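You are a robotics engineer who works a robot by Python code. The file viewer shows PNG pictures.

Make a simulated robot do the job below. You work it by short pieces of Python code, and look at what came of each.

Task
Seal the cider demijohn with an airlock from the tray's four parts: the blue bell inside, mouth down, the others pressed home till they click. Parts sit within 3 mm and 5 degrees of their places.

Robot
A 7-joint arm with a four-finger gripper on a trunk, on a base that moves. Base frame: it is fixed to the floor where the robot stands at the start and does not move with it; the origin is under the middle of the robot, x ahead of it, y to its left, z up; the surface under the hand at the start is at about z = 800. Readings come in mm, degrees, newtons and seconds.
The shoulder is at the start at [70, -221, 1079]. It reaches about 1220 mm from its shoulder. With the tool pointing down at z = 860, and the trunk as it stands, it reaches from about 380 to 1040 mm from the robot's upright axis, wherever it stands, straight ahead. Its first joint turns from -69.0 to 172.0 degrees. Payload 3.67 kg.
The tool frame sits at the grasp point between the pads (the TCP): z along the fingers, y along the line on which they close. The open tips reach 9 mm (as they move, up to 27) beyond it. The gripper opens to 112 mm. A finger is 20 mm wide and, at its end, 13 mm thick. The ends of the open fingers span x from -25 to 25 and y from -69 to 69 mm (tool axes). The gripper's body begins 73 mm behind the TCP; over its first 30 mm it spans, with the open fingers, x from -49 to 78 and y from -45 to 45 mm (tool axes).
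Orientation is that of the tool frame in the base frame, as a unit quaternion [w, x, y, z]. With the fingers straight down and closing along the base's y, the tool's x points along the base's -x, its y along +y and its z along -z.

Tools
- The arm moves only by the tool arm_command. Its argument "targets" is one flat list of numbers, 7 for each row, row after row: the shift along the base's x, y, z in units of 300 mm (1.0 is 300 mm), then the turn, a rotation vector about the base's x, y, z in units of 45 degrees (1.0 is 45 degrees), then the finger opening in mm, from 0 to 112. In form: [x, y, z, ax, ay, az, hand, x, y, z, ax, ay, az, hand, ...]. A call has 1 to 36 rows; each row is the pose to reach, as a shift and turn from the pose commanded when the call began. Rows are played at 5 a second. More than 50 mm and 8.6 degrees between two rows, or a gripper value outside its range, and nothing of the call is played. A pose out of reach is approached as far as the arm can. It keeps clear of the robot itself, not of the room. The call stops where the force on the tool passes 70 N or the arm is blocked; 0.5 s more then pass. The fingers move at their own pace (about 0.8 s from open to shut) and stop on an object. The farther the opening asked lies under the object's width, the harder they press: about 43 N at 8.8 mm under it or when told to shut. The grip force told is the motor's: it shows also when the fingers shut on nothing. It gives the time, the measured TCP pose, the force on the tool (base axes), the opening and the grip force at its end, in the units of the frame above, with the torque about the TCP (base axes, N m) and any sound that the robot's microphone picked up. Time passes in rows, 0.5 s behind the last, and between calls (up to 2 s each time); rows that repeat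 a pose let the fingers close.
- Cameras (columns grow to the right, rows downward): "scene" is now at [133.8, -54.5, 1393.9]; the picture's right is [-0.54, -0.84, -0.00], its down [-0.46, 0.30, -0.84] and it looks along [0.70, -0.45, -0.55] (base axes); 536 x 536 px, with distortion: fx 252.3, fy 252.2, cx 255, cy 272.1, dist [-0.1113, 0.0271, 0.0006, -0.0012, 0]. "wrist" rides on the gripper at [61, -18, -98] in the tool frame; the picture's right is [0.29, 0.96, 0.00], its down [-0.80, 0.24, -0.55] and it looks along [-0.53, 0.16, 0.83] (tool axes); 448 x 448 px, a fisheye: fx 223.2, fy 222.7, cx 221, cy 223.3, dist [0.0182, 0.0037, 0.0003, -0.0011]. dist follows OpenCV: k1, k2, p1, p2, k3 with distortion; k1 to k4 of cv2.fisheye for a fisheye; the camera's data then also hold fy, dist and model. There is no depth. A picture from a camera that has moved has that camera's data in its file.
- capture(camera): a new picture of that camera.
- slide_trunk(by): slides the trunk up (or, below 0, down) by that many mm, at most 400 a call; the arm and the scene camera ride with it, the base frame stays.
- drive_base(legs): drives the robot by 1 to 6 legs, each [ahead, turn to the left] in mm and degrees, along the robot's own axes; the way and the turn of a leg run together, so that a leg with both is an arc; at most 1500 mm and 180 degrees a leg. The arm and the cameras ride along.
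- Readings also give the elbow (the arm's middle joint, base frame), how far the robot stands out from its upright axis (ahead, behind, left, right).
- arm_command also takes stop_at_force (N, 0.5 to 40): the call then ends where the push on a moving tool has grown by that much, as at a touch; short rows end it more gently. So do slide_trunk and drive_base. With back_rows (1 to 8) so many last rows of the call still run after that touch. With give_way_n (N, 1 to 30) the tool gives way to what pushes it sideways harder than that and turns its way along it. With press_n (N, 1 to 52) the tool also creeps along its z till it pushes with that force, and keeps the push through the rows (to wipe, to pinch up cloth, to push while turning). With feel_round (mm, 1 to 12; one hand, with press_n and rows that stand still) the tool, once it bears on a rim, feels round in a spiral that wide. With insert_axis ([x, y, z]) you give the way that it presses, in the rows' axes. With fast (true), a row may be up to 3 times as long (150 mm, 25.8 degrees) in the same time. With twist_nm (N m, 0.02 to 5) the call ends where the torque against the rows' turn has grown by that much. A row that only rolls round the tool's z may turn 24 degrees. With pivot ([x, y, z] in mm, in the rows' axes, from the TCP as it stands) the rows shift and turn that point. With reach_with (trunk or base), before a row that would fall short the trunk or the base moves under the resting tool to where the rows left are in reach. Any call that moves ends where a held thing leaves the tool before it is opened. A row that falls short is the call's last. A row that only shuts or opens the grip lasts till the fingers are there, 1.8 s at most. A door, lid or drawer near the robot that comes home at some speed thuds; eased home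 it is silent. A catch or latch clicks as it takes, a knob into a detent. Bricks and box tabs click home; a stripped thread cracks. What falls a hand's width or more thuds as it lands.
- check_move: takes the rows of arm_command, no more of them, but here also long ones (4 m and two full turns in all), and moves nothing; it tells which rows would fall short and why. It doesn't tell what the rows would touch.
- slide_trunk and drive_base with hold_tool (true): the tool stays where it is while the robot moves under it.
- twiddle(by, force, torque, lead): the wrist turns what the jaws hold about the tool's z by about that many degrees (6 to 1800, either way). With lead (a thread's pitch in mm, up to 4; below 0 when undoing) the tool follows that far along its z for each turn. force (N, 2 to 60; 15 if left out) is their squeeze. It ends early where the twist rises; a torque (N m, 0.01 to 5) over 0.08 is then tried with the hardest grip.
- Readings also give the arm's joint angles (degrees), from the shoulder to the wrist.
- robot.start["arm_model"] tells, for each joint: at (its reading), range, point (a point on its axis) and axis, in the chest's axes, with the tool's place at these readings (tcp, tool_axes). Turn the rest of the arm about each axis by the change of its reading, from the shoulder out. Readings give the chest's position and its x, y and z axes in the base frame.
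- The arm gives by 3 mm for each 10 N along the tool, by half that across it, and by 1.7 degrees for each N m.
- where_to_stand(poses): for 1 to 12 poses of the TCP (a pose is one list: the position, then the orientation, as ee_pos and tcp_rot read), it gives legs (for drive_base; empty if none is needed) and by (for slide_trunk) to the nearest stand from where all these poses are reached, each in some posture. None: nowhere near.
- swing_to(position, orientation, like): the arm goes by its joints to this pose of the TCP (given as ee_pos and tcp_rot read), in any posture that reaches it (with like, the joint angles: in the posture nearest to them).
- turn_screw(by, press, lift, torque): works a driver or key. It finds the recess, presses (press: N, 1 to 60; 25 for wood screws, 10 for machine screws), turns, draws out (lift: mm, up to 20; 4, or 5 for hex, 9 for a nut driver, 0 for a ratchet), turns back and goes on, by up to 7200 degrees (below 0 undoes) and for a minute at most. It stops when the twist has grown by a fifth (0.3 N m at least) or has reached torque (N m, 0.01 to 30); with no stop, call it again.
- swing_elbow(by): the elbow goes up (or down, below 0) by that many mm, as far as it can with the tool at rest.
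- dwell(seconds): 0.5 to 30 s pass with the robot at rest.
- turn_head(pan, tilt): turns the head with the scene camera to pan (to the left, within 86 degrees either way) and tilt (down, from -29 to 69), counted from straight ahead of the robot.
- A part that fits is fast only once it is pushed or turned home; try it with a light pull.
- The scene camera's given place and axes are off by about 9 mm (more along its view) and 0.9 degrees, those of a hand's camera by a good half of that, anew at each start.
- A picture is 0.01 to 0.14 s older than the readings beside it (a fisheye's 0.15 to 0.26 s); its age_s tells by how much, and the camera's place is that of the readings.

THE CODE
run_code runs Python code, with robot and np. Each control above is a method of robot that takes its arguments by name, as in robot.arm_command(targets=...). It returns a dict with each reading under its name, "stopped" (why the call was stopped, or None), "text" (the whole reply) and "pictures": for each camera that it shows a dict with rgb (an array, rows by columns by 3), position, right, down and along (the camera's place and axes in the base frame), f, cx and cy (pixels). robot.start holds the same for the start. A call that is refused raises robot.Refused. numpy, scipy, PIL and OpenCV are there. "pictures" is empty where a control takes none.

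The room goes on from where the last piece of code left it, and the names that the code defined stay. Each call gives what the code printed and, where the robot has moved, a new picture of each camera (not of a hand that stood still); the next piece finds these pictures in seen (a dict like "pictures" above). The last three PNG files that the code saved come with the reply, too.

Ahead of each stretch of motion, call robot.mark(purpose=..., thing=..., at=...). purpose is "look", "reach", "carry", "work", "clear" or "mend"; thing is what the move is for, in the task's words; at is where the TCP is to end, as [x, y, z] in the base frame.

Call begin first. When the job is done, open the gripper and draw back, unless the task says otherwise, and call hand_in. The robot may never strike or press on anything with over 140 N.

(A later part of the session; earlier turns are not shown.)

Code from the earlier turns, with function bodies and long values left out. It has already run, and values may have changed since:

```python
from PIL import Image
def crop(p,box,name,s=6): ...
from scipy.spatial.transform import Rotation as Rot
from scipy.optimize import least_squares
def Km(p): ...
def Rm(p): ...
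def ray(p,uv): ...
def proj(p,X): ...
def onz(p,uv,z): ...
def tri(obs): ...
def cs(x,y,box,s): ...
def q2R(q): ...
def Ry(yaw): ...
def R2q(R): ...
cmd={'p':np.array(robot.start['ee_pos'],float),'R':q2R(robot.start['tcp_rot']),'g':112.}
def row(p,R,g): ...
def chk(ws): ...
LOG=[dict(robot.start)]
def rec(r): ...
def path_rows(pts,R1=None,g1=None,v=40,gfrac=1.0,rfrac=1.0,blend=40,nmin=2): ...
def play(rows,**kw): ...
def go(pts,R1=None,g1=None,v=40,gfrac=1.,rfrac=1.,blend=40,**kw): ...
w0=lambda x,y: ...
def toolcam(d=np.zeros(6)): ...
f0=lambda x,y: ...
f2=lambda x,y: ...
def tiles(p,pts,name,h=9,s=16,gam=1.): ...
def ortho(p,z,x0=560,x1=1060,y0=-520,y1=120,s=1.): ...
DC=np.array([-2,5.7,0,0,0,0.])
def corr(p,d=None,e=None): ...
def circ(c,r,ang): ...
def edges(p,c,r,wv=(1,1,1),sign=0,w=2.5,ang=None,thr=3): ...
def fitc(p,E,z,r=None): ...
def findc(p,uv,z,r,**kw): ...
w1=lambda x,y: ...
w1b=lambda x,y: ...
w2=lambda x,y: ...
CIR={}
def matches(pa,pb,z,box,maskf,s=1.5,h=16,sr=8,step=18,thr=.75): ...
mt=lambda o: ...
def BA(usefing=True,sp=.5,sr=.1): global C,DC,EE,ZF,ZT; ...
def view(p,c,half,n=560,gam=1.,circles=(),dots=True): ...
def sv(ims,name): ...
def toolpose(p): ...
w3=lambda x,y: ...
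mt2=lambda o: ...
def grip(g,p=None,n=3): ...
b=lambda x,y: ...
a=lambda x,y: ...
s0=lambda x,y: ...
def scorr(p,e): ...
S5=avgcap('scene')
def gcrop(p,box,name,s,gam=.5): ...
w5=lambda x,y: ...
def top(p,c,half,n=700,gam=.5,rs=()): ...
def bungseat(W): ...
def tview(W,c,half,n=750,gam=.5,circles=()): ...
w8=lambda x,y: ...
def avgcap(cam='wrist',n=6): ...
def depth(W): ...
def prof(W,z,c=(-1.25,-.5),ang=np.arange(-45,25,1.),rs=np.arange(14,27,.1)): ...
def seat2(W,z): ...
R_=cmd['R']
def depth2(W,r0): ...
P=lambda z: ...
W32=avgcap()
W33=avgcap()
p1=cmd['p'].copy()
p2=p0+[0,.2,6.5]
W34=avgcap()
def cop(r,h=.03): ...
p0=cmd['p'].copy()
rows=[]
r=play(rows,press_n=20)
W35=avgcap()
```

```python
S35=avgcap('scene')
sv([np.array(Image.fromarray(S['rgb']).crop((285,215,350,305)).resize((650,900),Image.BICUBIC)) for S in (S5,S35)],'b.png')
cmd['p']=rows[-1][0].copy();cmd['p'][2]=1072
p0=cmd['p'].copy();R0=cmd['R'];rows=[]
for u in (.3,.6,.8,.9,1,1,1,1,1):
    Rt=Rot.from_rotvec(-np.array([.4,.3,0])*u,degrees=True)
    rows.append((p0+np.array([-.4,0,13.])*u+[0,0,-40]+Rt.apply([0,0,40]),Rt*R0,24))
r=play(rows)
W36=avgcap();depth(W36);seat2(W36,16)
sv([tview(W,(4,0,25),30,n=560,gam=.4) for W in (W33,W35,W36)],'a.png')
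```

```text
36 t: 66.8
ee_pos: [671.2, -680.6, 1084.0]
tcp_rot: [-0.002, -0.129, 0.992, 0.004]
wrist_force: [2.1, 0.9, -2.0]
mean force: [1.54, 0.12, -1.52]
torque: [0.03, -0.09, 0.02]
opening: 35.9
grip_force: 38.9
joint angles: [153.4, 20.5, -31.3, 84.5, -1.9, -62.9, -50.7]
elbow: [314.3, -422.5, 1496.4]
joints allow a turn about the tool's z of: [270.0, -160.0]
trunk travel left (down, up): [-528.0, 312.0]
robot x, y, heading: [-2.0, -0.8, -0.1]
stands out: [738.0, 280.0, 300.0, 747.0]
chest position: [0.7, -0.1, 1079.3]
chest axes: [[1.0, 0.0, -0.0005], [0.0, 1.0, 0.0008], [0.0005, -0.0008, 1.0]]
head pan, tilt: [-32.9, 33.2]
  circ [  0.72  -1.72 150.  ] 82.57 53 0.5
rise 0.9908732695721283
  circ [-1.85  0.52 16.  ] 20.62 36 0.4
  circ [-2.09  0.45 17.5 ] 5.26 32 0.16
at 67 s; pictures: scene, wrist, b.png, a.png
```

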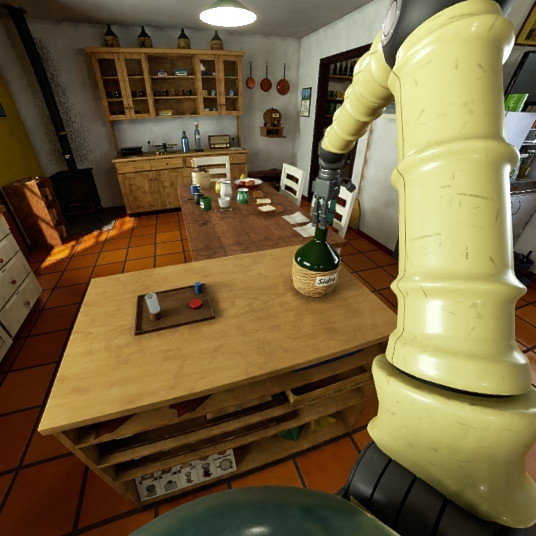

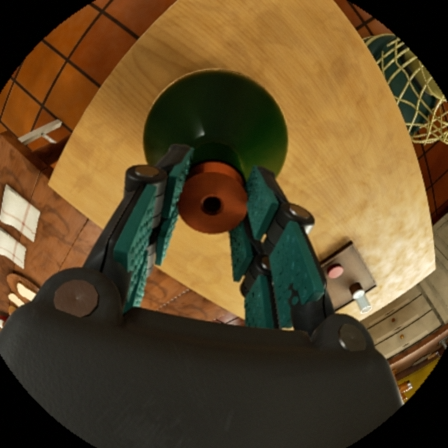

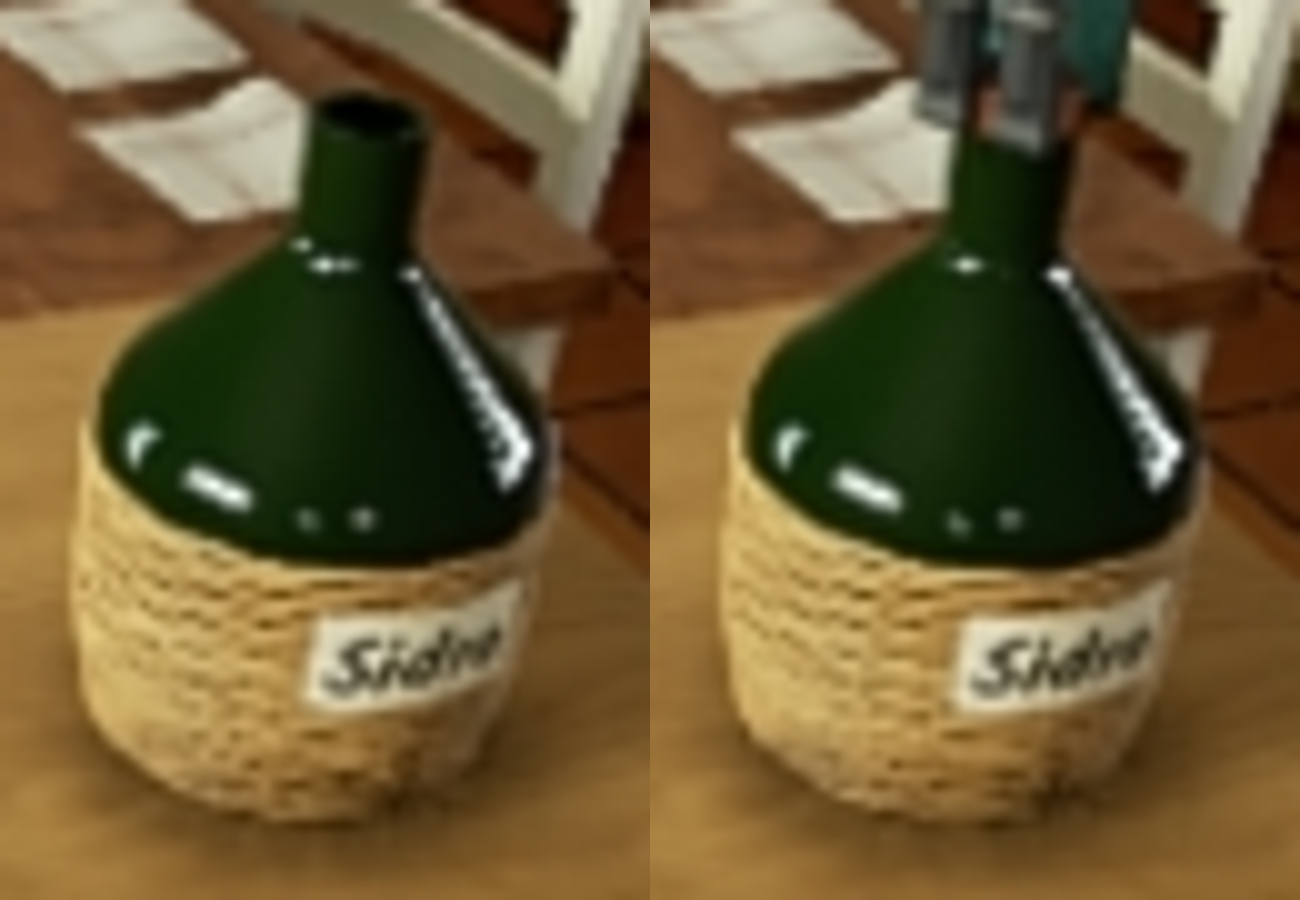

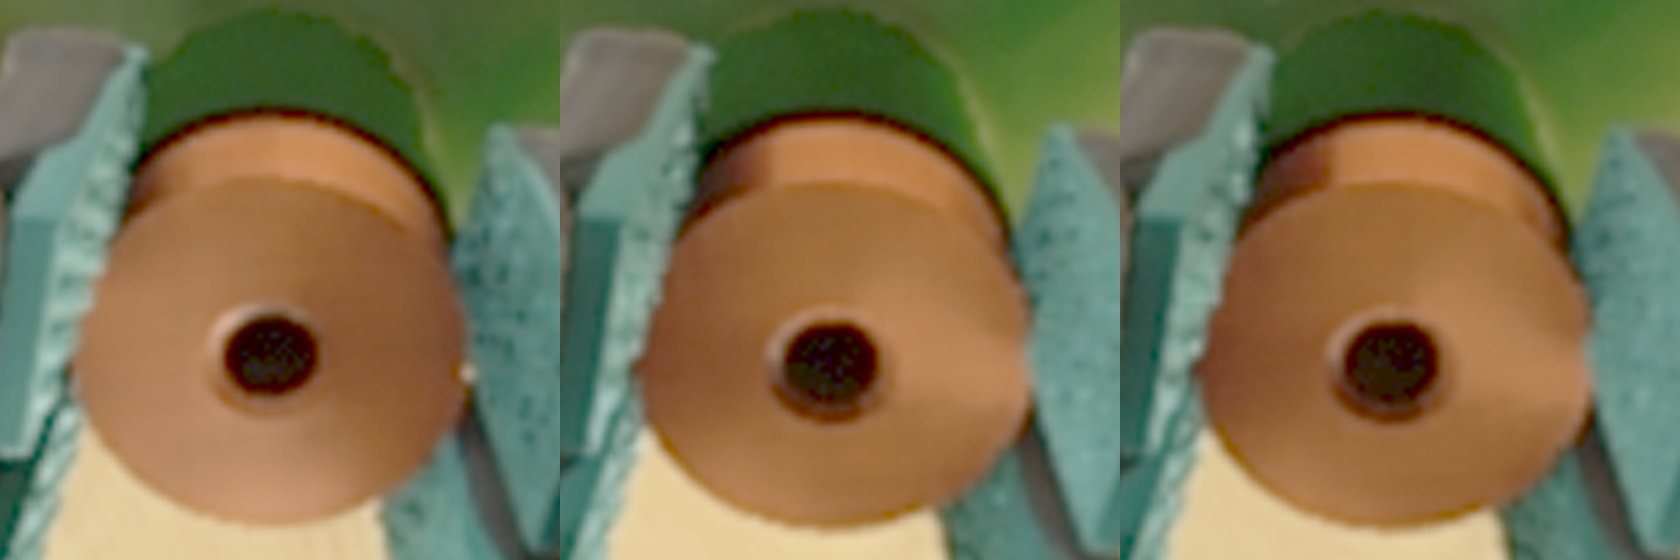

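```python
print(cmd['p'])
robot.mark(purpose='mend',thing='orange bung',at=[672.2,-680,1087])
R0=cmd['R'];p0=cmd['p'].copy();R_=Ry(15)
P=lambda z:np.array([672.2,-679.8,z])
r=play([(p0+[0,0,-1.5],R0,24),(p0+[0,0,-1.5],R0,45),(p0+[0,0,-1.5],R0,45),(P(1087),R_,45),(P(1087),R_,45),(P(1087),R_,45),(P(1087),R_,20),(P(1087),R_,20),(P(1087),R_,20)]);cop(r)
W37=avgcap();depth(W37);seat2(W37,16);print(toolpose(W37)[0])
```

```text
[ 672.07 -680.18 1085.  ]
37 t: 69.1
ee_pos: [671.0, -680.5, 1086.4]
tcp_rot: [-0.001, -0.127, 0.992, -0.002]
wrist_force: [0.2, 0.0, -0.2]
mean force: [0.02, 0.32, -0.08]
torque: [0.0, 0.04, -0.03]
opening: 35.9
grip_force: 42.7
joint angles: [153.5, 20.1, -31.5, 84.7, -2.1, -62.4, -50.5]
elbow: [314.4, -419.1, 1495.1]
joints allow a turn about the tool's z of: [270.0, -160.0]
trunk travel left (down, up): [-528.0, 312.0]
robot x, y, heading: [-2.0, -0.8, -0.1]
stands out: [738.0, 280.0, 300.0, 744.0]
chest position: [0.5, -0.0, 1079.3]
chest axes: [[1.0, 0.0, -0.0002], [0.0, 1.0, 0.0007], [0.0002, -0.0007, 1.0]]
head pan, tilt: [-32.9, 33.2]
cop -126.9 -30.0 tilt [-0.08 -0.24]
  circ [  1.07  -0.07 150.  ] 81.85 53 0.5
rise 3.152751605684395
  circ [ 0.16 -0.11 16.  ] 19.89 36 0.12
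  circ [-0.   -0.07 17.5 ] 5.13 30 0.13
[ 671.42 -680.99 1086.8 ]
at 69 s; pictures: scene, wrist
```

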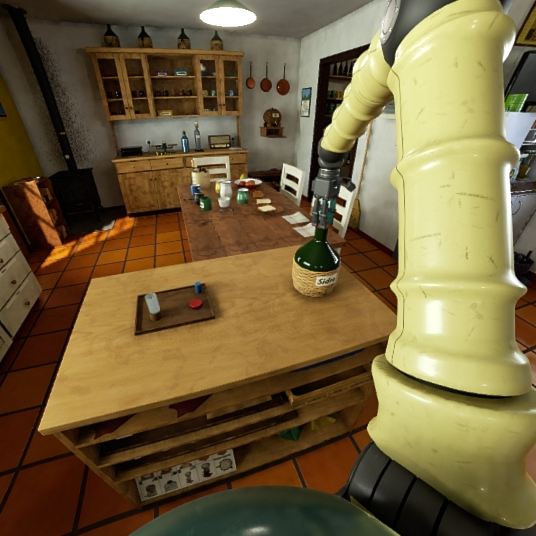

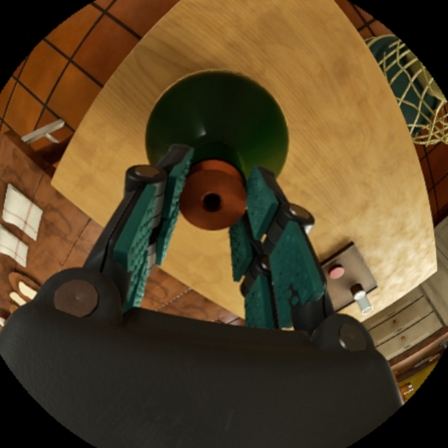

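```python
robot.mark(purpose='mend',thing='orange bung',at=[672.2,-679.8,1087])
r=play(path_rows([P(1135)],v=14))
W38=avgcap();seat2(W38,16)
robot.mark(purpose='work',thing='orange bung',at=[672.2,-679.8,1086])
rows=[(P(z),R_,20) for z in (1131,1124,1117,1111,1106,1101,1096,1091,1087)]
for u in (.3,.6,.85,1,1,1,1,1):
    Rt=Rot.from_rotvec(np.array([.6,.4,0])*u,degrees=True)
    rows.append((P(1087)+np.array([.2,-.8,-15])*u+[0,0,-40]+Rt.apply([0,0,40]),Rt*R_,20))
r=play(rows);cop(r)
W39=avgcap();depth(W39);seat2(W39,16)
```

```text
38 t: 70.9
ee_pos: [670.9, -680.4, 1134.2]
tcp_rot: [-0.001, -0.127, 0.992, -0.002]
wrist_force: [0.1, -0.5, 0.1]
torque: [0.0, 0.0, -0.01]
opening: 35.9
grip_force: 42.8
joint angles: [155.3, 19.2, -31.7, 81.8, -2.3, -67.2, -50.4]
elbow: [301.3, -409.9, 1508.2]
joints allow a turn about the tool's z of: [260.0, -160.0]
trunk travel left (down, up): [-528.0, 312.0]
robot x, y, heading: [-2.0, -0.8, -0.1]
stands out: [736.0, 280.0, 300.0, 743.0]
chest position: [0.5, -0.1, 1079.3]
chest axes: [[1.0, 0.0, -0.0003], [0.0, 1.0, 0.0007], [0.0003, -0.0007, 1.0]]
head pan, tilt: [-32.9, 33.2]
  circ [ 0.17 -0.04 16.  ] 19.93 35 0.35
  circ [ 0.04 -0.06 17.5 ] 5.17 30 0.18
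39 t: 74.4
ee_pos: [672.0, -678.9, 1084.5]
tcp_rot: [0.001, -0.128, 0.992, 0.0]
wrist_force: [2.8, -2.9, 28.1]
mean force: [2.14, -2.97, 28.0]
torque: [-0.24, -0.06, -0.06]
opening: 35.9
grip_force: 43.1
joint angles: [153.4, 20.6, -31.1, 84.4, -2.4, -62.5, -50.2]
elbow: [311.7, -423.2, 1494.4]
joints allow a turn about the tool's z of: [270.0, -160.0]
trunk travel left (down, up): [-528.0, 312.0]
robot x, y, heading: [-2.0, -0.8, -0.1]
stands out: [737.0, 280.0, 300.0, 744.0]
chest position: [-1.2, 1.0, 1078.1]
chest axes: [[1.0, 0.0, 0.0013], [0.0, 1.0, -0.001], [-0.0013, 0.001, 1.0]]
head pan, tilt: [-32.9, 33.2]
cop -0.1 -5.3 tilt [0.11 0.01]
  circ [  1.89  -0.88 150.  ] 81.88 53 0.48
rise 3.057277433264538
  circ [ 0.06 -0.09 16.  ] 19.88 36 0.39
  circ [-0.14 -0.04 17.5 ] 5.17 31 0.19
at 74 s; pictures: scene, wrist
```

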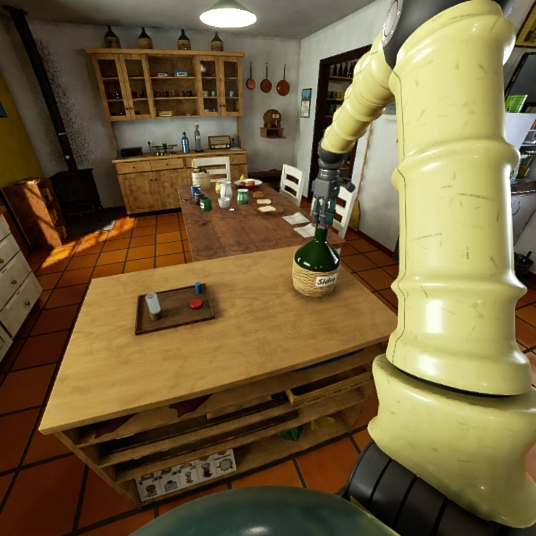

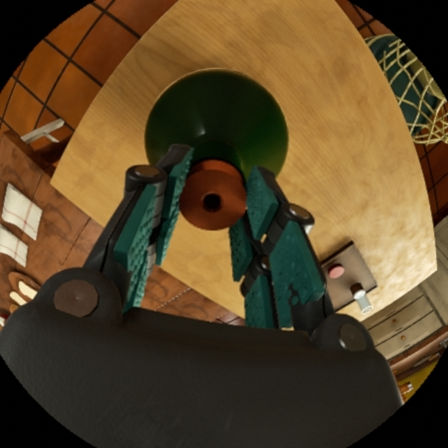

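```python
robot.mark(purpose='work',thing='orange bung',at=[672.2,-679.8,1087])
rows=[]
for u in (.7,.35,.1,0):
    Rt=Rot.from_rotvec(np.array([.6,.4,0])*u,degrees=True)
    rows.append((P(1087)+np.array([.2,-.8,-15])*u+[0,0,-40]+Rt.apply([0,0,40]),Rt*R_,20))
rows+=[(P(z),R_,20) for z in (1088,1089,1089,1089,1089,1089)]
r=play(rows)
W40=avgcap();depth(W40);seat2(W40,16)
```

```text
40 t: 76.5
ee_pos: [670.8, -681.2, 1088.2]
tcp_rot: [0.001, -0.128, 0.992, 0.001]
wrist_force: [1.9, 0.7, -2.0]
mean force: [1.63, 0.31, -1.34]
torque: [-0.04, -0.07, 0.03]
opening: 35.9
grip_force: 42.9
joint angles: [153.9, 20.5, -31.1, 84.6, -2.5, -62.6, -50.2]
elbow: [310.8, -419.7, 1498.8]
joints allow a turn about the tool's z of: [270.0, -160.0]
trunk travel left (down, up): [-528.0, 312.0]
robot x, y, heading: [-2.0, -0.8, -0.1]
stands out: [737.0, 280.0, 300.0, 746.0]
chest position: [0.2, 0.2, 1078.8]
chest axes: [[1.0, 0.0, -0.0004], [0.0, 1.0, 0.0007], [0.0004, -0.0007, 1.0]]
head pan, tilt: [-32.9, 33.2]
  circ [  2.01  -0.77 150.  ] 81.42 53 0.48
rise 4.484067796409079
  circ [ 0.04 -0.06 16.  ] 19.91 35 0.43
  circ [-0.15 -0.04 17.5 ] 5.16 31 0.11
at 77 s; pictures: scene, wrist
```

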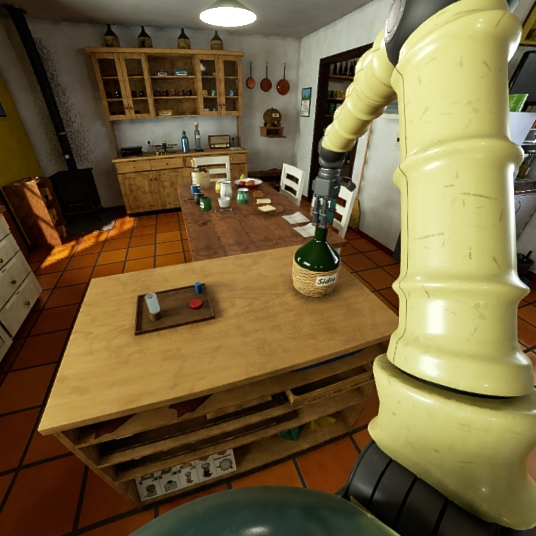

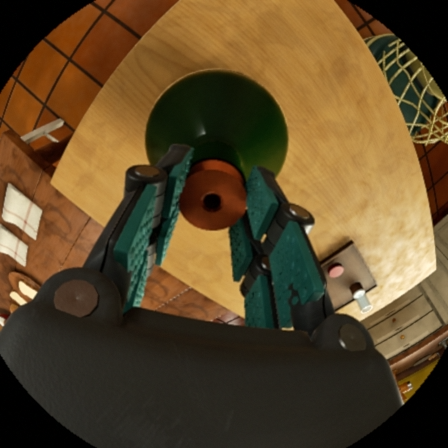

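```python
r=play([(P(1089)+[.45,.1,0],R_,20)]*7)
W41=avgcap();depth(W41)
```

```text
41 t: 78.0
ee_pos: [670.0, -679.5, 1087.8]
tcp_rot: [0.001, -0.128, 0.992, 0.0]
wrist_force: [0.4, -1.4, -0.3]
mean force: [0.81, -0.99, -0.72]
torque: [-0.06, -0.05, 0.05]
opening: 35.9
grip_force: 42.4
joint angles: [153.9, 20.4, -31.1, 84.6, -2.6, -62.7, -50.2]
elbow: [306.9, -422.8, 1498.8]
joints allow a turn about the tool's z of: [270.0, -160.0]
trunk travel left (down, up): [-528.0, 312.0]
robot x, y, heading: [-2.0, -0.8, -0.1]
stands out: [737.0, 280.0, 300.0, 745.0]
chest position: [0.0, 0.1, 1078.8]
chest axes: [[1.0, 0.0, -0.0003], [0.0, 1.0, 0.0008], [0.0003, -0.0008, 1.0]]
head pan, tilt: [-32.9, 33.2]
  circ [  2.38  -0.86 150.  ] 81.04 53 0.49
rise 5.649567767788192
at 78 s; pictures: scene, wrist
```

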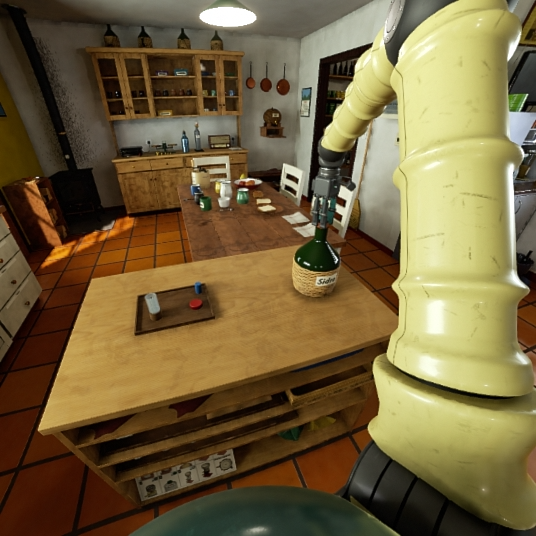

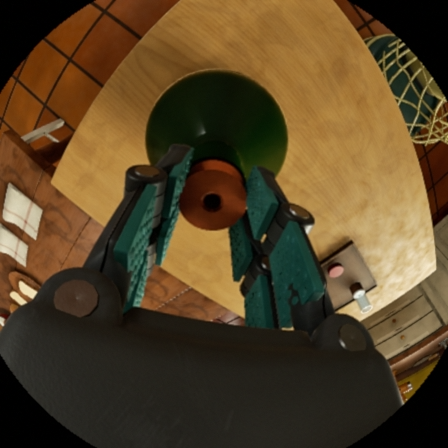

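```python
robot.mark(purpose='mend',thing='orange bung',at=[672.4,-680,1086])
p0=cmd['p'].copy();rows=[]
for u,tw in zip((.5,1,1,1,1,1,1,1,1,1,1),(0,0,0,-4,-11,-18,-25,-32,-38,-40,-40)):
    Rt=Rot.from_rotvec(np.array([.35,.25,0])*u,degrees=True)
    rows.append((p0+np.array([0,-.6,0])*u+[0,0,-40]+Rt.apply([0,0,40]),Rt*Ry(15+tw),20))
r=play(rows,press_n=20,twist_nm=0.8);cop(r)
W42=avgcap();depth(W42);seat2(W42,16)
```

```text
cmd reset to measured
42 t: 80.4
ee_pos: [671.9, -678.3, 1082.9]
tcp_rot: [-0.001, 0.194, 0.981, 0.003]
wrist_force: [3.4, -3.6, 17.7]
torque: [-0.15, -0.1, 1.45]
opening: 35.9
grip_force: 42.2
joint angles: [149.2, 15.1, -37.8, 84.4, 8.9, -63.0, -21.4]
elbow: [348.8, -376.9, 1488.7]
joints allow a turn about the tool's z of: [230.0, -200.0]
trunk travel left (down, up): [-528.0, 312.0]
robot x, y, heading: [-2.0, -0.8, -0.1]
stands out: [739.0, 280.0, 300.0, 747.0]
chest position: [-1.4, 0.9, 1080.4]
chest axes: [[1.0, 0.0, 0.0007], [0.0, 1.0, -0.0004], [-0.0007, 0.0004, 1.0]]
head pan, tilt: [-32.9, 33.2]
heard: snap
cop -0.1 -2.3 tilt [-0.05  0.36]
  circ [  0.37  -0.82 150.  ] 82.88 53 0.5
rise 0.06393267280450088
  circ [-1.45  0.27 16.  ] 20.45 36 0.24
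  circ [-1.41  0.23 17.5 ] 5.25 45 0.11
at 80 s; pictures: scene, wrist
```

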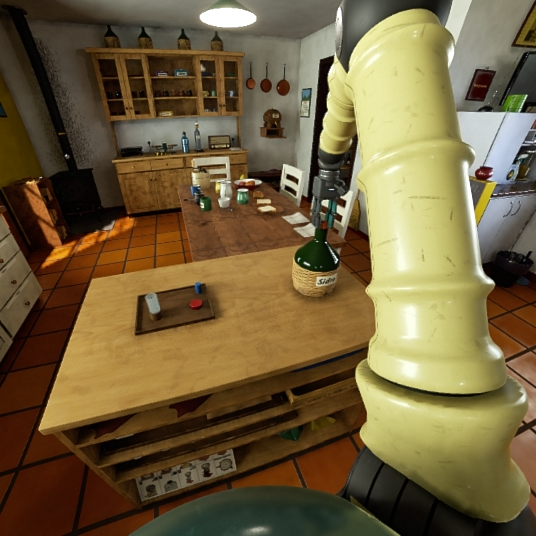

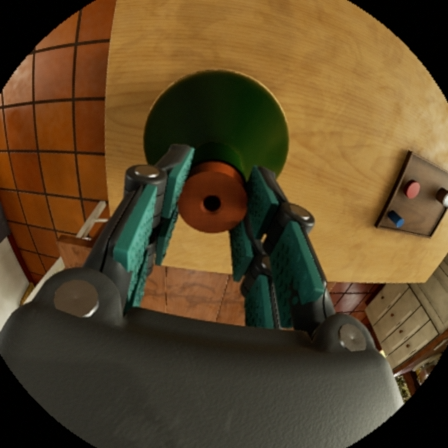

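```python
S42=avgcap('scene')
sv([np.array(Image.fromarray(S['rgb']).crop((285,215,350,305)).resize((650,900),Image.BICUBIC)) for S in (S5,S42)],'b.png')
cmd['p']=rows[-1][0].copy();cmd['p'][2]=1074
robot.mark(purpose='work',thing='orange bung',at=[672.4,-680,1084])
p0=cmd['p'].copy();R0=cmd['R'];rows=[]
for u in (.3,.6,.8,.9,1,1,1,1):
    Rt=Rot.from_rotvec(np.array([-.35*u,-.25*u,2.6*min(1,u*1.7)]),degrees=True)
    rows.append((p0+np.array([.3,-.2,12.])*u+[0,0,-40]+Rt.apply([0,0,40]),Rt*R0,20))
r=play(rows)
W43=avgcap();depth(W43);seat2(W43,16)
```

```text
43 t: 82.1
ee_pos: [671.9, -678.3, 1082.9]
tcp_rot: [0.0, 0.188, 0.982, 0.001]
wrist_force: [-1.0, -1.9, -3.1]
mean force: [0.25, -1.35, -3.07]
torque: [-0.03, -0.02, 0.52]
opening: 35.9
grip_force: 42.6
joint angles: [149.6, 15.0, -37.7, 84.7, 8.6, -62.9, -21.9]
elbow: [346.5, -378.1, 1494.6]
joints allow a turn about the tool's z of: [230.0, -190.0]
trunk travel left (down, up): [-528.0, 312.0]
robot x, y, heading: [-2.0, -0.8, -0.1]
stands out: [739.0, 280.0, 300.0, 747.0]
chest position: [-0.0, -1.6, 1079.2]
chest axes: [[1.0, -0.0001, -0.0005], [0.0001, 1.0, 0.001], [0.0005, -0.001, 1.0]]
head pan, tilt: [-32.9, 33.2]
  circ [  0.54  -0.73 150.  ] 82.88 53 0.49
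rise 0.05049492135246458
  circ [-1.42  0.28 16.  ] 20.48 36 0.27
  circ [-1.43  0.26 17.5 ] 5.24 45 0.12
at 82 s; pictures: scene, wrist, b.png
```

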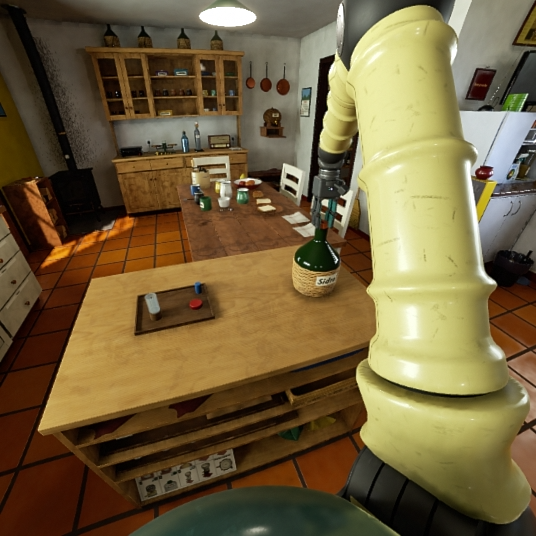

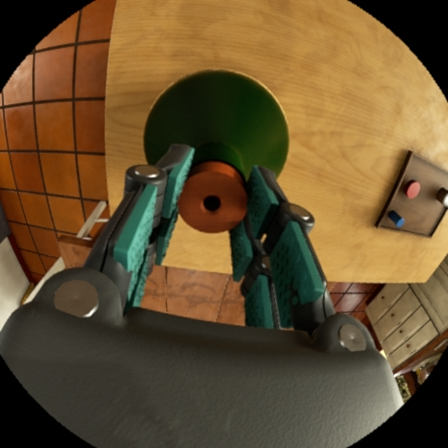

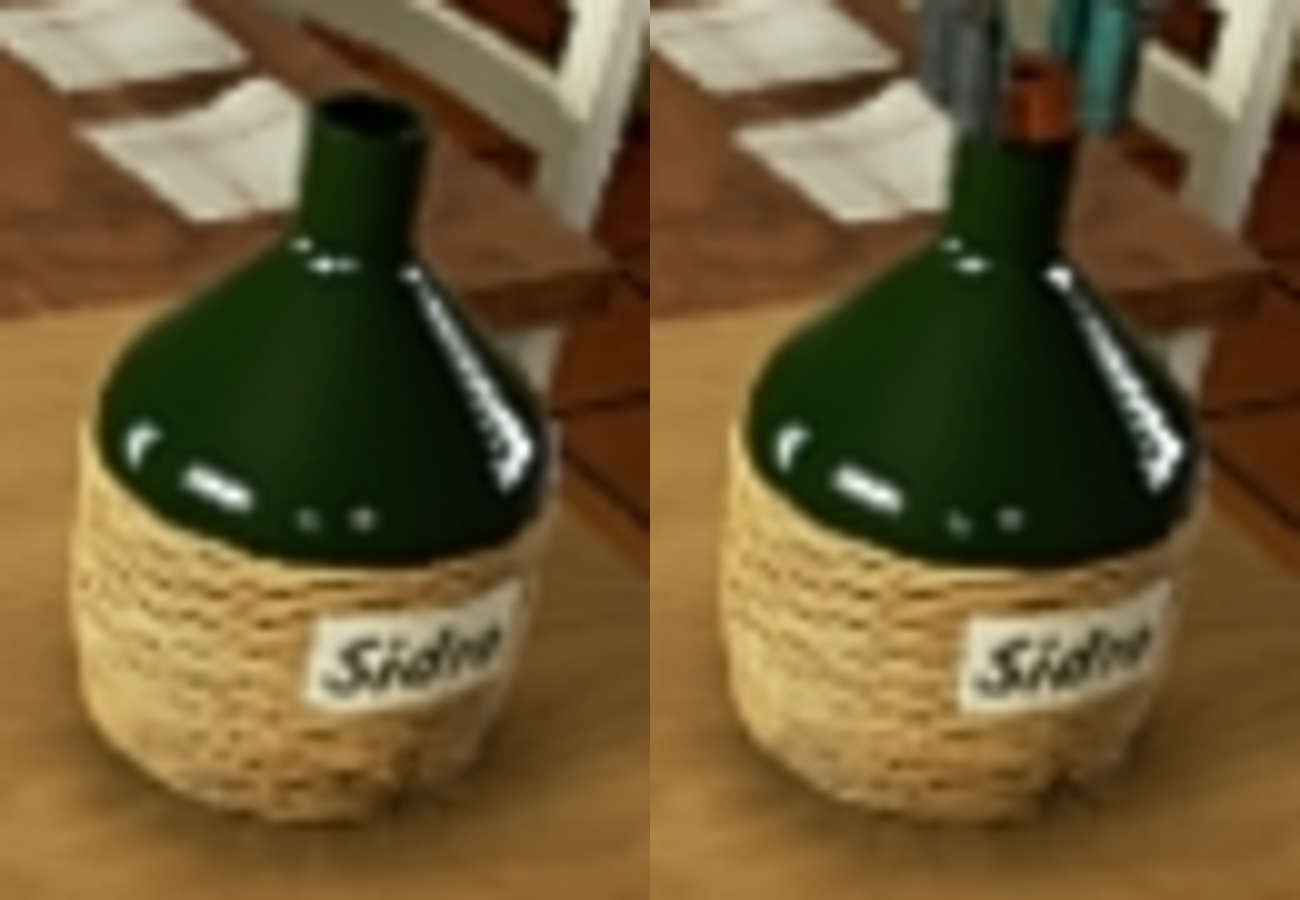

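```python
print(cmd['p'],cmd['R'].as_quat())
R_=Ry(-22);p0=cmd['p'].copy()
robot.mark(purpose='clear',thing='orange bung',at=[673,-680.5,1125])
r=play([(p0+[0,0,-1.3],R_,56),(p0+[0,0,-1.3],R_,56)])
robot.mark(purpose='reach',thing='clear airlock body',at=[821.5,-104.3,887])
r=go([[673,-680.5,1140],[815,-130,1000],[821.5,-104.3,940]],R_,60,v=46,blend=[30,70])
W45=avgcap();p45=corr(W45);print(toolpose(W45)[0])
ax,ay,az,ar=CIR['body']['x']
sv([view(p45,(ax,ay,875),40,n=750,gam=.7),view(p45,(ax,ay,875),40,n=750,gam=.7,circles=[((ax,ay,az),ar),((ax,ay,838.5),ar),((ax,ay,888.4),2.8)])],'a.png')
```

```text
[ 672.94 -680.5  1086.  ] [ 0.19  0.98 -0.   -0.  ]
44 t: 82.9
ee_pos: [671.8, -679.8, 1082.1]
tcp_rot: [-0.001, 0.192, 0.981, 0.001]
wrist_force: [-0.2, 0.5, -0.2]
torque: [-0.01, 0.02, 0.01]
opening: 55.5
grip_force: 0.0
joint angles: [149.4, 15.0, -37.8, 84.6, 8.8, -62.9, -21.5]
elbow: [348.8, -381.4, 1493.1]
joints allow a turn about the tool's z of: [230.0, -190.0]
trunk travel left (down, up): [-528.0, 312.0]
robot x, y, heading: [-2.0, -0.8, -0.1]
stands out: [739.0, 280.0, 300.0, 747.0]
chest position: [-0.2, -1.3, 1079.3]
chest axes: [[1.0, 0.0001, -0.0003], [-0.0001, 1.0, 0.0007], [0.0003, -0.0007, 1.0]]
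head pan, tilt: [-32.9, 33.2]
45 t: 87.5
ee_pos: [822.0, -106.0, 938.2]
tcp_rot: [-0.001, 0.192, 0.981, -0.001]
wrist_force: [-0.8, -0.7, -0.1]
torque: [0.01, -0.02, -0.02]
opening: 58.9
grip_force: 0.1
joint angles: [139.1, -11.4, 0.6, 89.0, 10.6, -50.1, 23.2]
elbow: [432.0, -116.9, 1439.8]
joints allow a turn about the tool's z of: [20.0, -240.0]
trunk travel left (down, up): [-528.0, 312.0]
robot x, y, heading: [-2.0, -0.8, -0.1]
stands out: [877.0, 280.0, 300.0, 301.0]
chest position: [-0.1, -0.4, 1078.6]
chest axes: [[1.0, 0.0, -0.0003], [0.0, 1.0, 0.0004], [0.0003, -0.0004, 1.0]]
head pan, tilt: [-32.9, 33.2]
[ 821.63 -106.78  938.93]
at 87 s; pictures: scene, wrist, a.png
```

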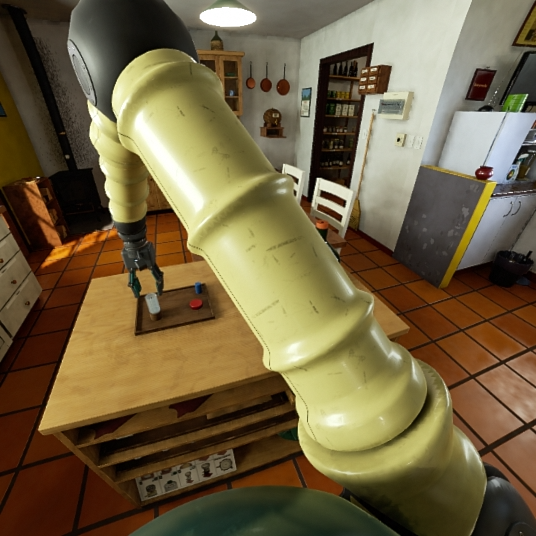

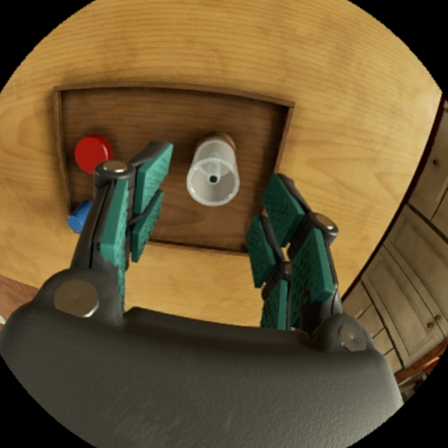

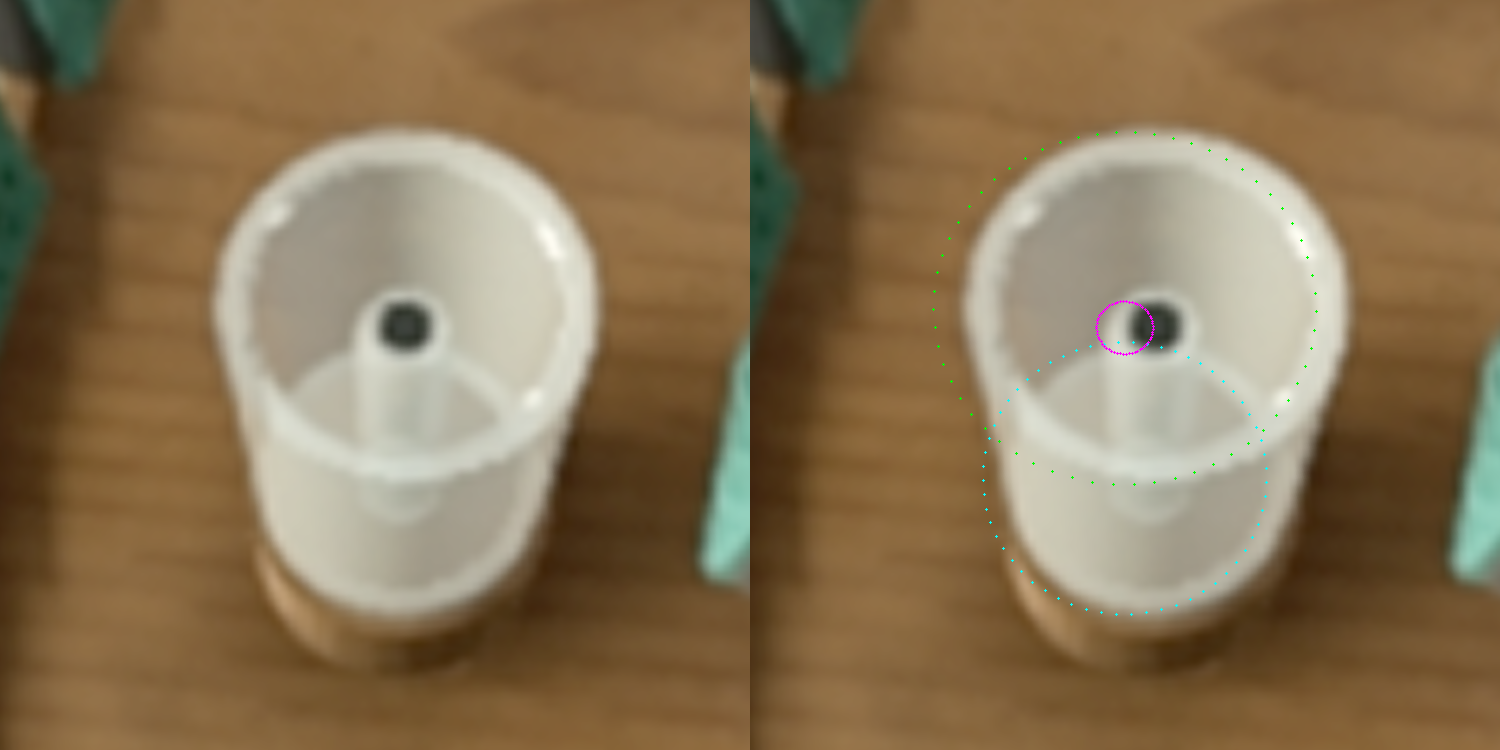

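```python
def tcw(W):
    tc=toolcam(DC);tc['rgb']=W['rgb'];return tc
def fit3(tc,E,r,z0):
    s=least_squares(lambda c:np.linalg.norm(onz(tc,E,c[2])[:,:2]-c[:2],axis=1)-r,np.r_[fitc(tc,E,z0)[0][:2],z0],loss='soft_l1',f_scale=.2);return s.x
tc=tcw(W45)
E=findc(tc,(213.5,182.5),44,18.15,wv=(0,0,1),sign=-1,w=2,ang=np.arange(60,290,5));print(fit3(tc,E,18.15,44))
E=findc(tc,(213.5,179),50.7,2.8,sign=1,w=2,ang=np.arange(0,360,20))
print(R_.inv().apply(np.array([ax,ay,az])-cmd['p']))
print(np.abs(seen['wrist']['rgb'].astype(float)-W45['rgb']).mean())
E=findc(p45,proj(p45,CIR['cap']['x'][:3]),817.6,22,wv=(1,-1,0),sign=-1,w=3)
```

```text
circ [-0.06 -0.46 44.  ] 18.18 46 0.11
[ 0.05 -0.48 43.76]
  circ [-0.03 -0.4  50.7 ] 2.67 18 0.08
[-0.05 -0.01 44.93]
6.775038531037415
  circ [ 801.41 -245.86  817.6 ] 21.02 32 0.8
at 87 s; pictures: none, as the robot has not moved
```

```python
G=cmd['p']+R_.apply([0,-.4,51.8])
robot.mark(purpose='reach',thing='clear airlock body',at=[float(x) for x in G])
rows=path_rows([G],g1=48,v=18)
r=play(rows+[(G,R_,42),(G,R_,34),(G,R_,20),(G,R_,20),(G,R_,20)])
W46=avgcap()
sv([tview(W46,(0,0,15),38,gam=.7),tview(W46,(0,0,15),38,gam=.7,circles=[((0,0,-8),18.15),((0,0,48.5),18.15),((0,0,-1.3),2.8)])],'a.png')
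```

```text
46 t: 90.0
ee_pos: [819.8, -104.0, 886.8]
tcp_rot: [-0.002, 0.192, 0.981, -0.001]
wrist_force: [0.3, 0.5, 0.3]
mean force: [0.13, 0.21, 0.24]
torque: [-0.01, -0.03, -0.02]
opening: 33.6
grip_force: 42.9
joint angles: [135.6, -11.5, 0.7, 89.8, 10.8, -45.9, 23.1]
elbow: [451.8, -117.8, 1417.4]
joints allow a turn about the tool's z of: [20.0, -240.0]
trunk travel left (down, up): [-528.0, 312.0]
robot x, y, heading: [-2.0, -0.8, -0.1]
stands out: [877.0, 280.0, 300.0, 301.0]
chest position: [-0.2, -0.2, 1078.6]
chest axes: [[1.0, 0.0, -0.0002], [0.0, 1.0, 0.0002], [0.0002, -0.0002, 1.0]]
head pan, tilt: [-32.9, 33.2]
at 90 s; pictures: scene, wrist, a.png
```

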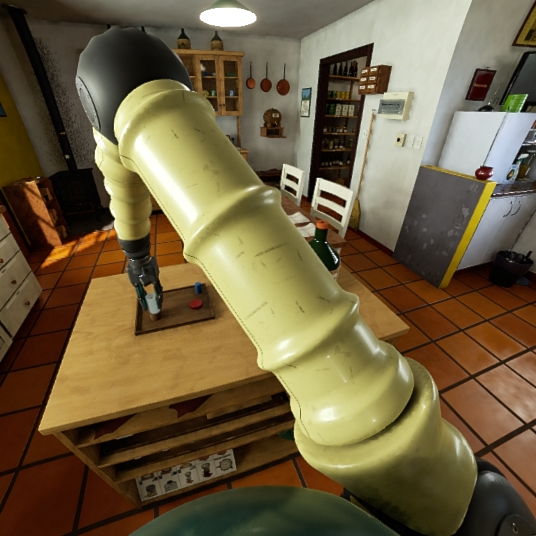

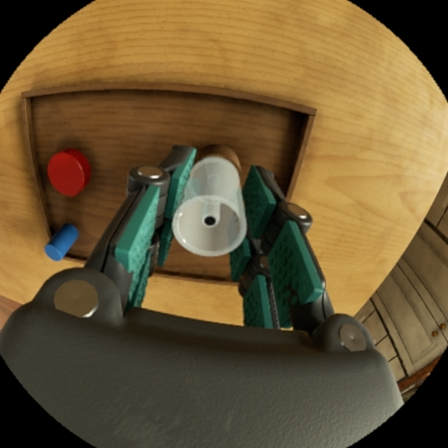

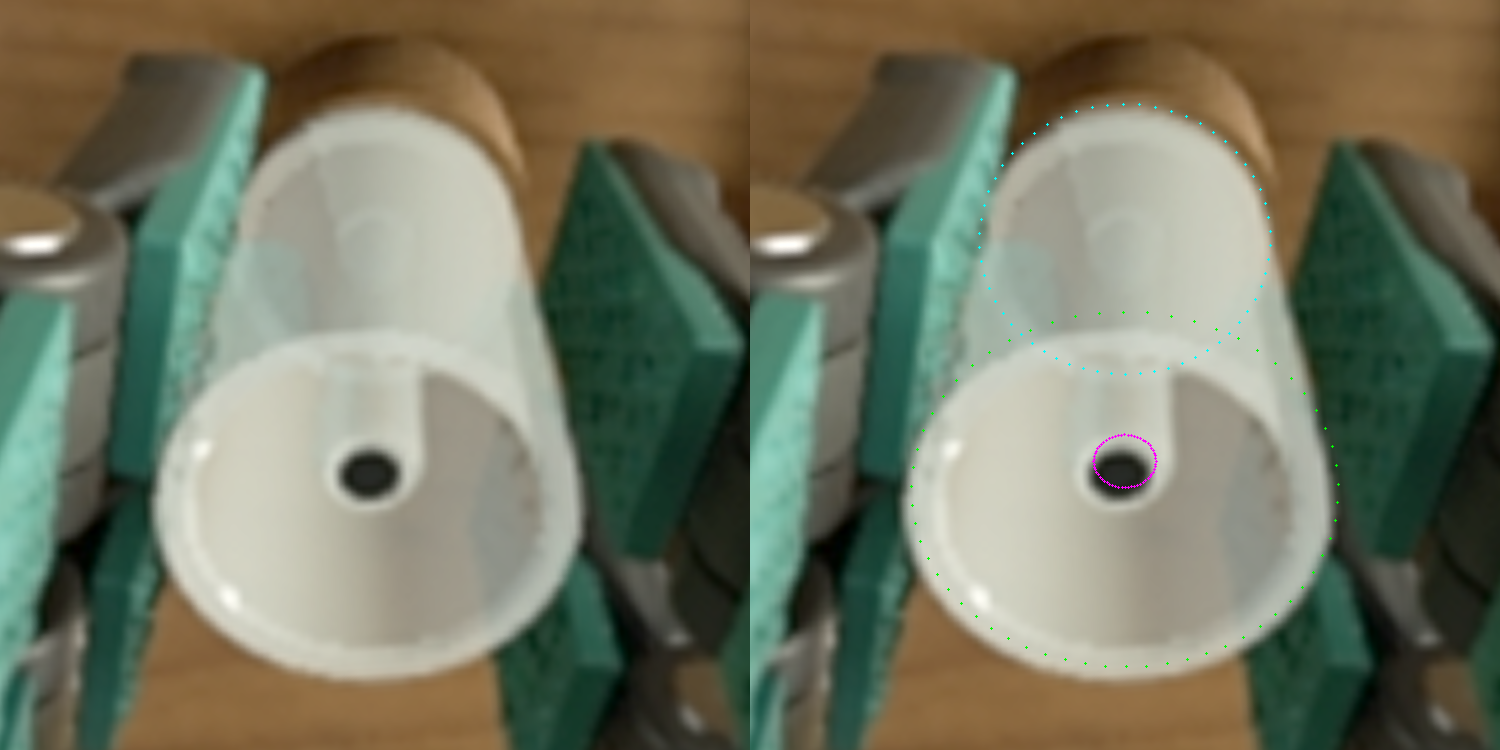

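```python
def bodyseat(W,z=-8.5):
    tc=tcw(W)
    E=findc(tc,proj(tc,[-1.4,0,z]),z,18.15,wv=(1,1,1),sign=-1,w=2,ang=np.r_[80:270:5,-40:20:5]);print('top',fit3(tc,E,18.1,z))
    E=findc(tc,proj(tc,[-1.4,0,z+6.7]),z+6.7,2.8,sign=1,w=2,ang=np.arange(0,360,20))
    E=edges(tc,(-.5,0,z+56.5),18.1,sign=-1,w=2,wv=(0,0,1),ang=np.arange(-75,60,5));print('floor',fitc(tc,E,z+56.5,18.1))
bodyseat(W46)
G46=cmd['p'].copy()
B=np.array([672.9,-680.6,0])
robot.mark(purpose='carry',thing='clear airlock body',at=[672.9,-680.6,1122])
rows=path_rows([G46+[0,0,105],[730,-500,1200],B+[0,0,1200],B+[0,0,1168]],v=44,blend=[55,120,25])
rows=[(G46+[0,0,5],R_,20)]+rows
r=play(rows)
W47=avgcap(n=10);S47=avgcap('scene',10);bodyseat(W47)
sv([tview(W47,(0,0,60),45,gam=.7),tview(W47,(0,0,60),45,gam=.7,circles=[((0,0,96.5),20),((0,0,96.5),5),((0,0,80),4.5)])],'a.png')
gcrop(S47,(295,170,355,245),'b.png',12,.8)
```

```text
circ [-1.3  -0.26 -8.5 ] 18.09 50 0.12
top [-1.35 -0.25 -8.44]
  circ [-1.25 -0.24 -1.8 ] 2.73 18 0.09
floor (array([-0.44,  0.35, 17.33]), np.float64(0.2309272702877018))
47 t: 95.4
ee_pos: [672.4, -678.0, 1167.6]
tcp_rot: [-0.003, 0.192, 0.981, 0.0]
wrist_force: [0.4, -0.4, -0.3]
torque: [-0.05, 0.0, -0.03]
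opening: 33.6
grip_force: 42.8
joint angles: [158.7, 23.0, -26.3, 79.2, -10.2, -71.7, -7.8]
elbow: [273.1, -437.3, 1505.4]
joints allow a turn about the tool's z of: [220.0, -190.0]
trunk travel left (down, up): [-528.0, 312.0]
robot x, y, heading: [-2.0, -0.8, -0.1]
stands out: [736.0, 280.0, 300.0, 740.0]
chest position: [-0.0, -0.7, 1078.6]
chest axes: [[1.0, 0.0, -0.0004], [0.0, 1.0, 0.0006], [0.0004, -0.0006, 1.0]]
head pan, tilt: [-32.9, 33.2]
  circ [-1.26 -0.24 -8.5 ] 18.1 45 0.18
top [-1.26 -0.23 -8.49]
  circ [-1.28 -0.24 -1.8 ] 2.8 18 0.08
floor (array([-0.36,  0.1 , 17.16]), np.float64(0.25743110439794303))
at 95 s; pictures: scene, wrist, a.png, b.png
```

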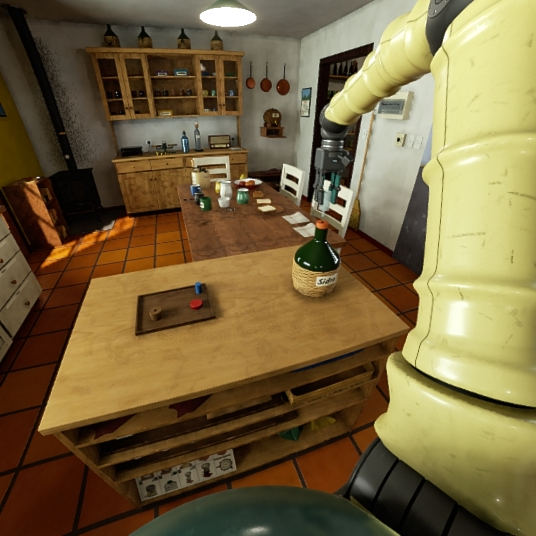

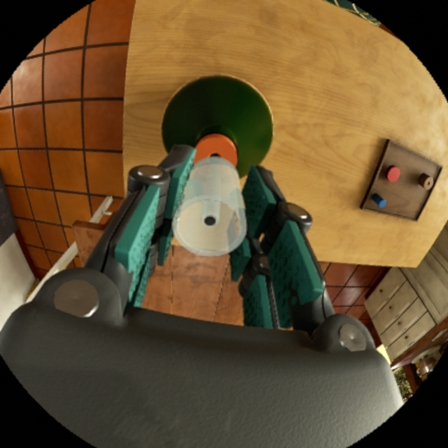

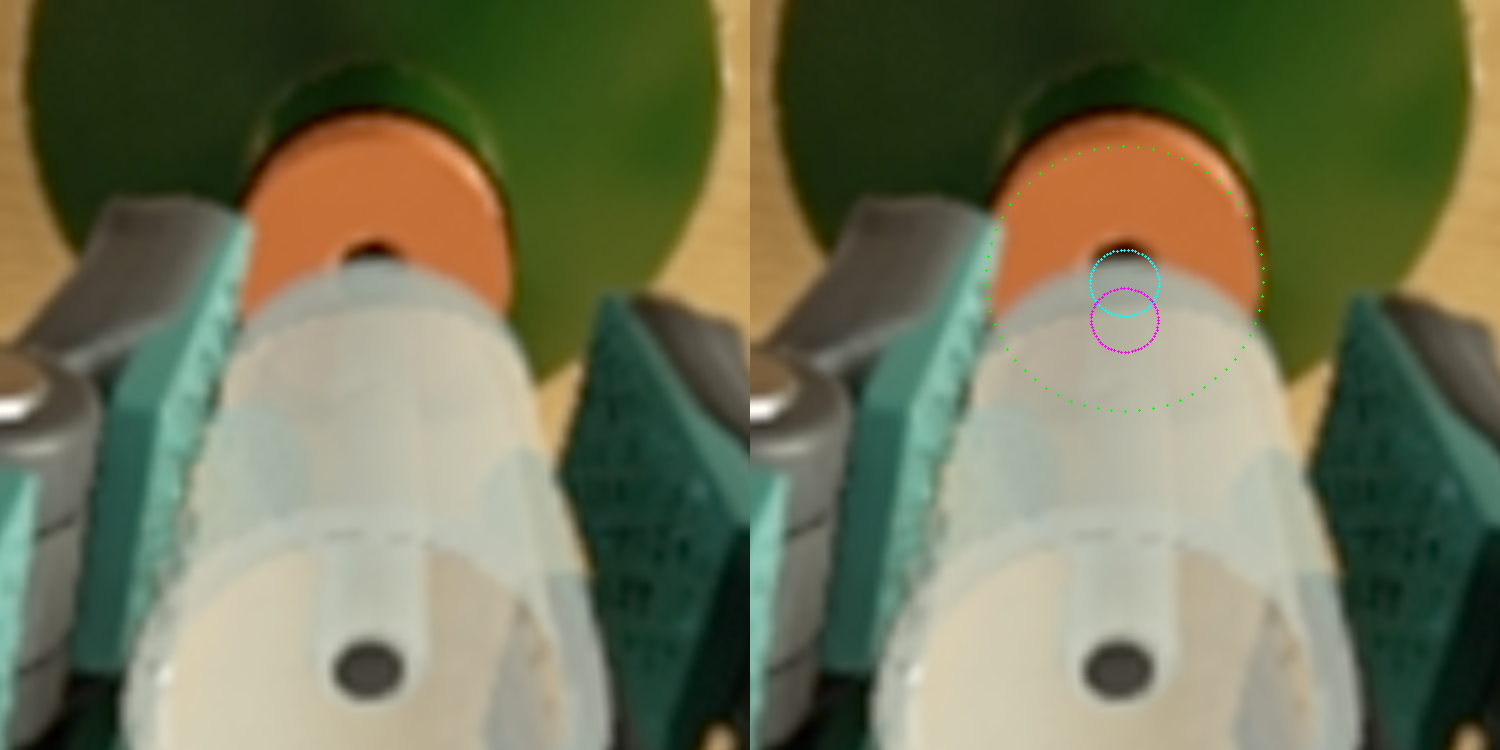

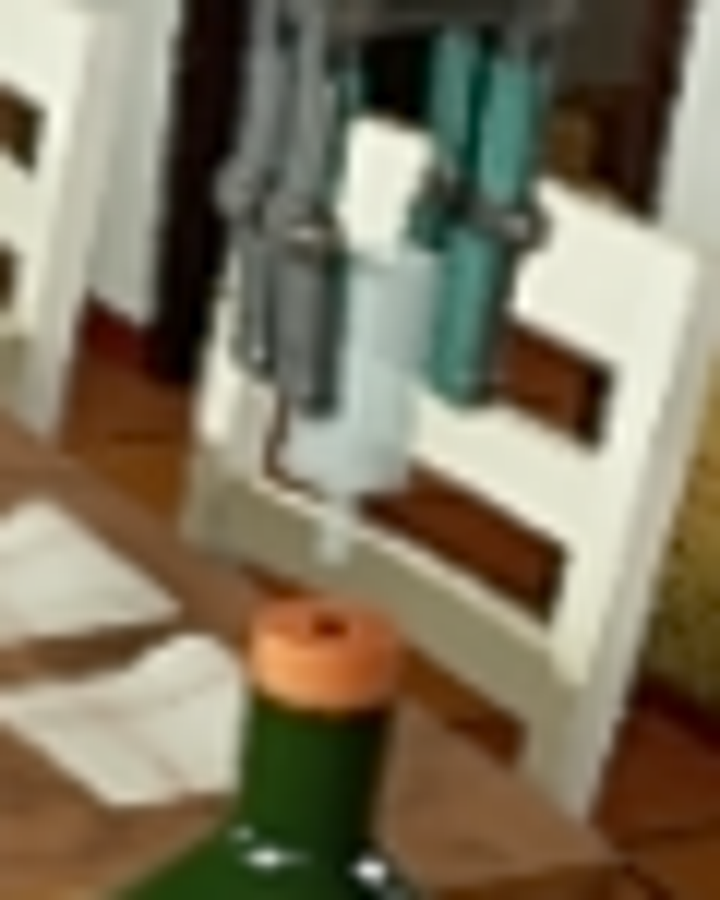

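```python
tc=tcw(W47)
E=findc(tc,proj(tc,[0,0,234]),234,82.9,wv=(1,1,0),sign=1,w=5,ang=np.r_[-120:90:4]);c47=fit3(tc,E,82.9,234);print(c47)
rise=c47[2]-150
E=edges(tc,(1,0,29.3+rise),20.1,wv=(1,0,0),sign=-1,w=3,ang=np.arange(-75,55,4));print(fitc(tc,E,29.3+rise,20.15))
tc43=tcw(W43);E=edges(tc43,(0,0,29.3),20.1,wv=(1,0,0),sign=-1,w=3,ang=np.arange(-65,45,4));print('W43',fitc(tc43,E,29.3,20.1))
z=13.2+rise
sv([top(tc,(0,0,z),26,gam=.8,rs=(4.5,6,20)),top(tc,(0,0,48),26,gam=1.6,rs=(4.7,15.3,18.1))],'a.png')
print(toolpose(W47)[0],np.degrees(toolpose(W47)[1].apply([0,0,1])[:2]))
```

```text
circ [  1.31  -0.67 234.  ] 82.3 53 0.51
[  0.88  -0.58 236.4 ]
(array([ 0.35, -0.37, 20.18]), np.float64(0.07057382514370089))
W43 (array([ 0.01,  0.14, 18.76]), np.float64(0.3117542509789922))
[ 673.42 -680.16 1167.96] [-0.32 -0.18]
at 95 s; pictures: a.png
```

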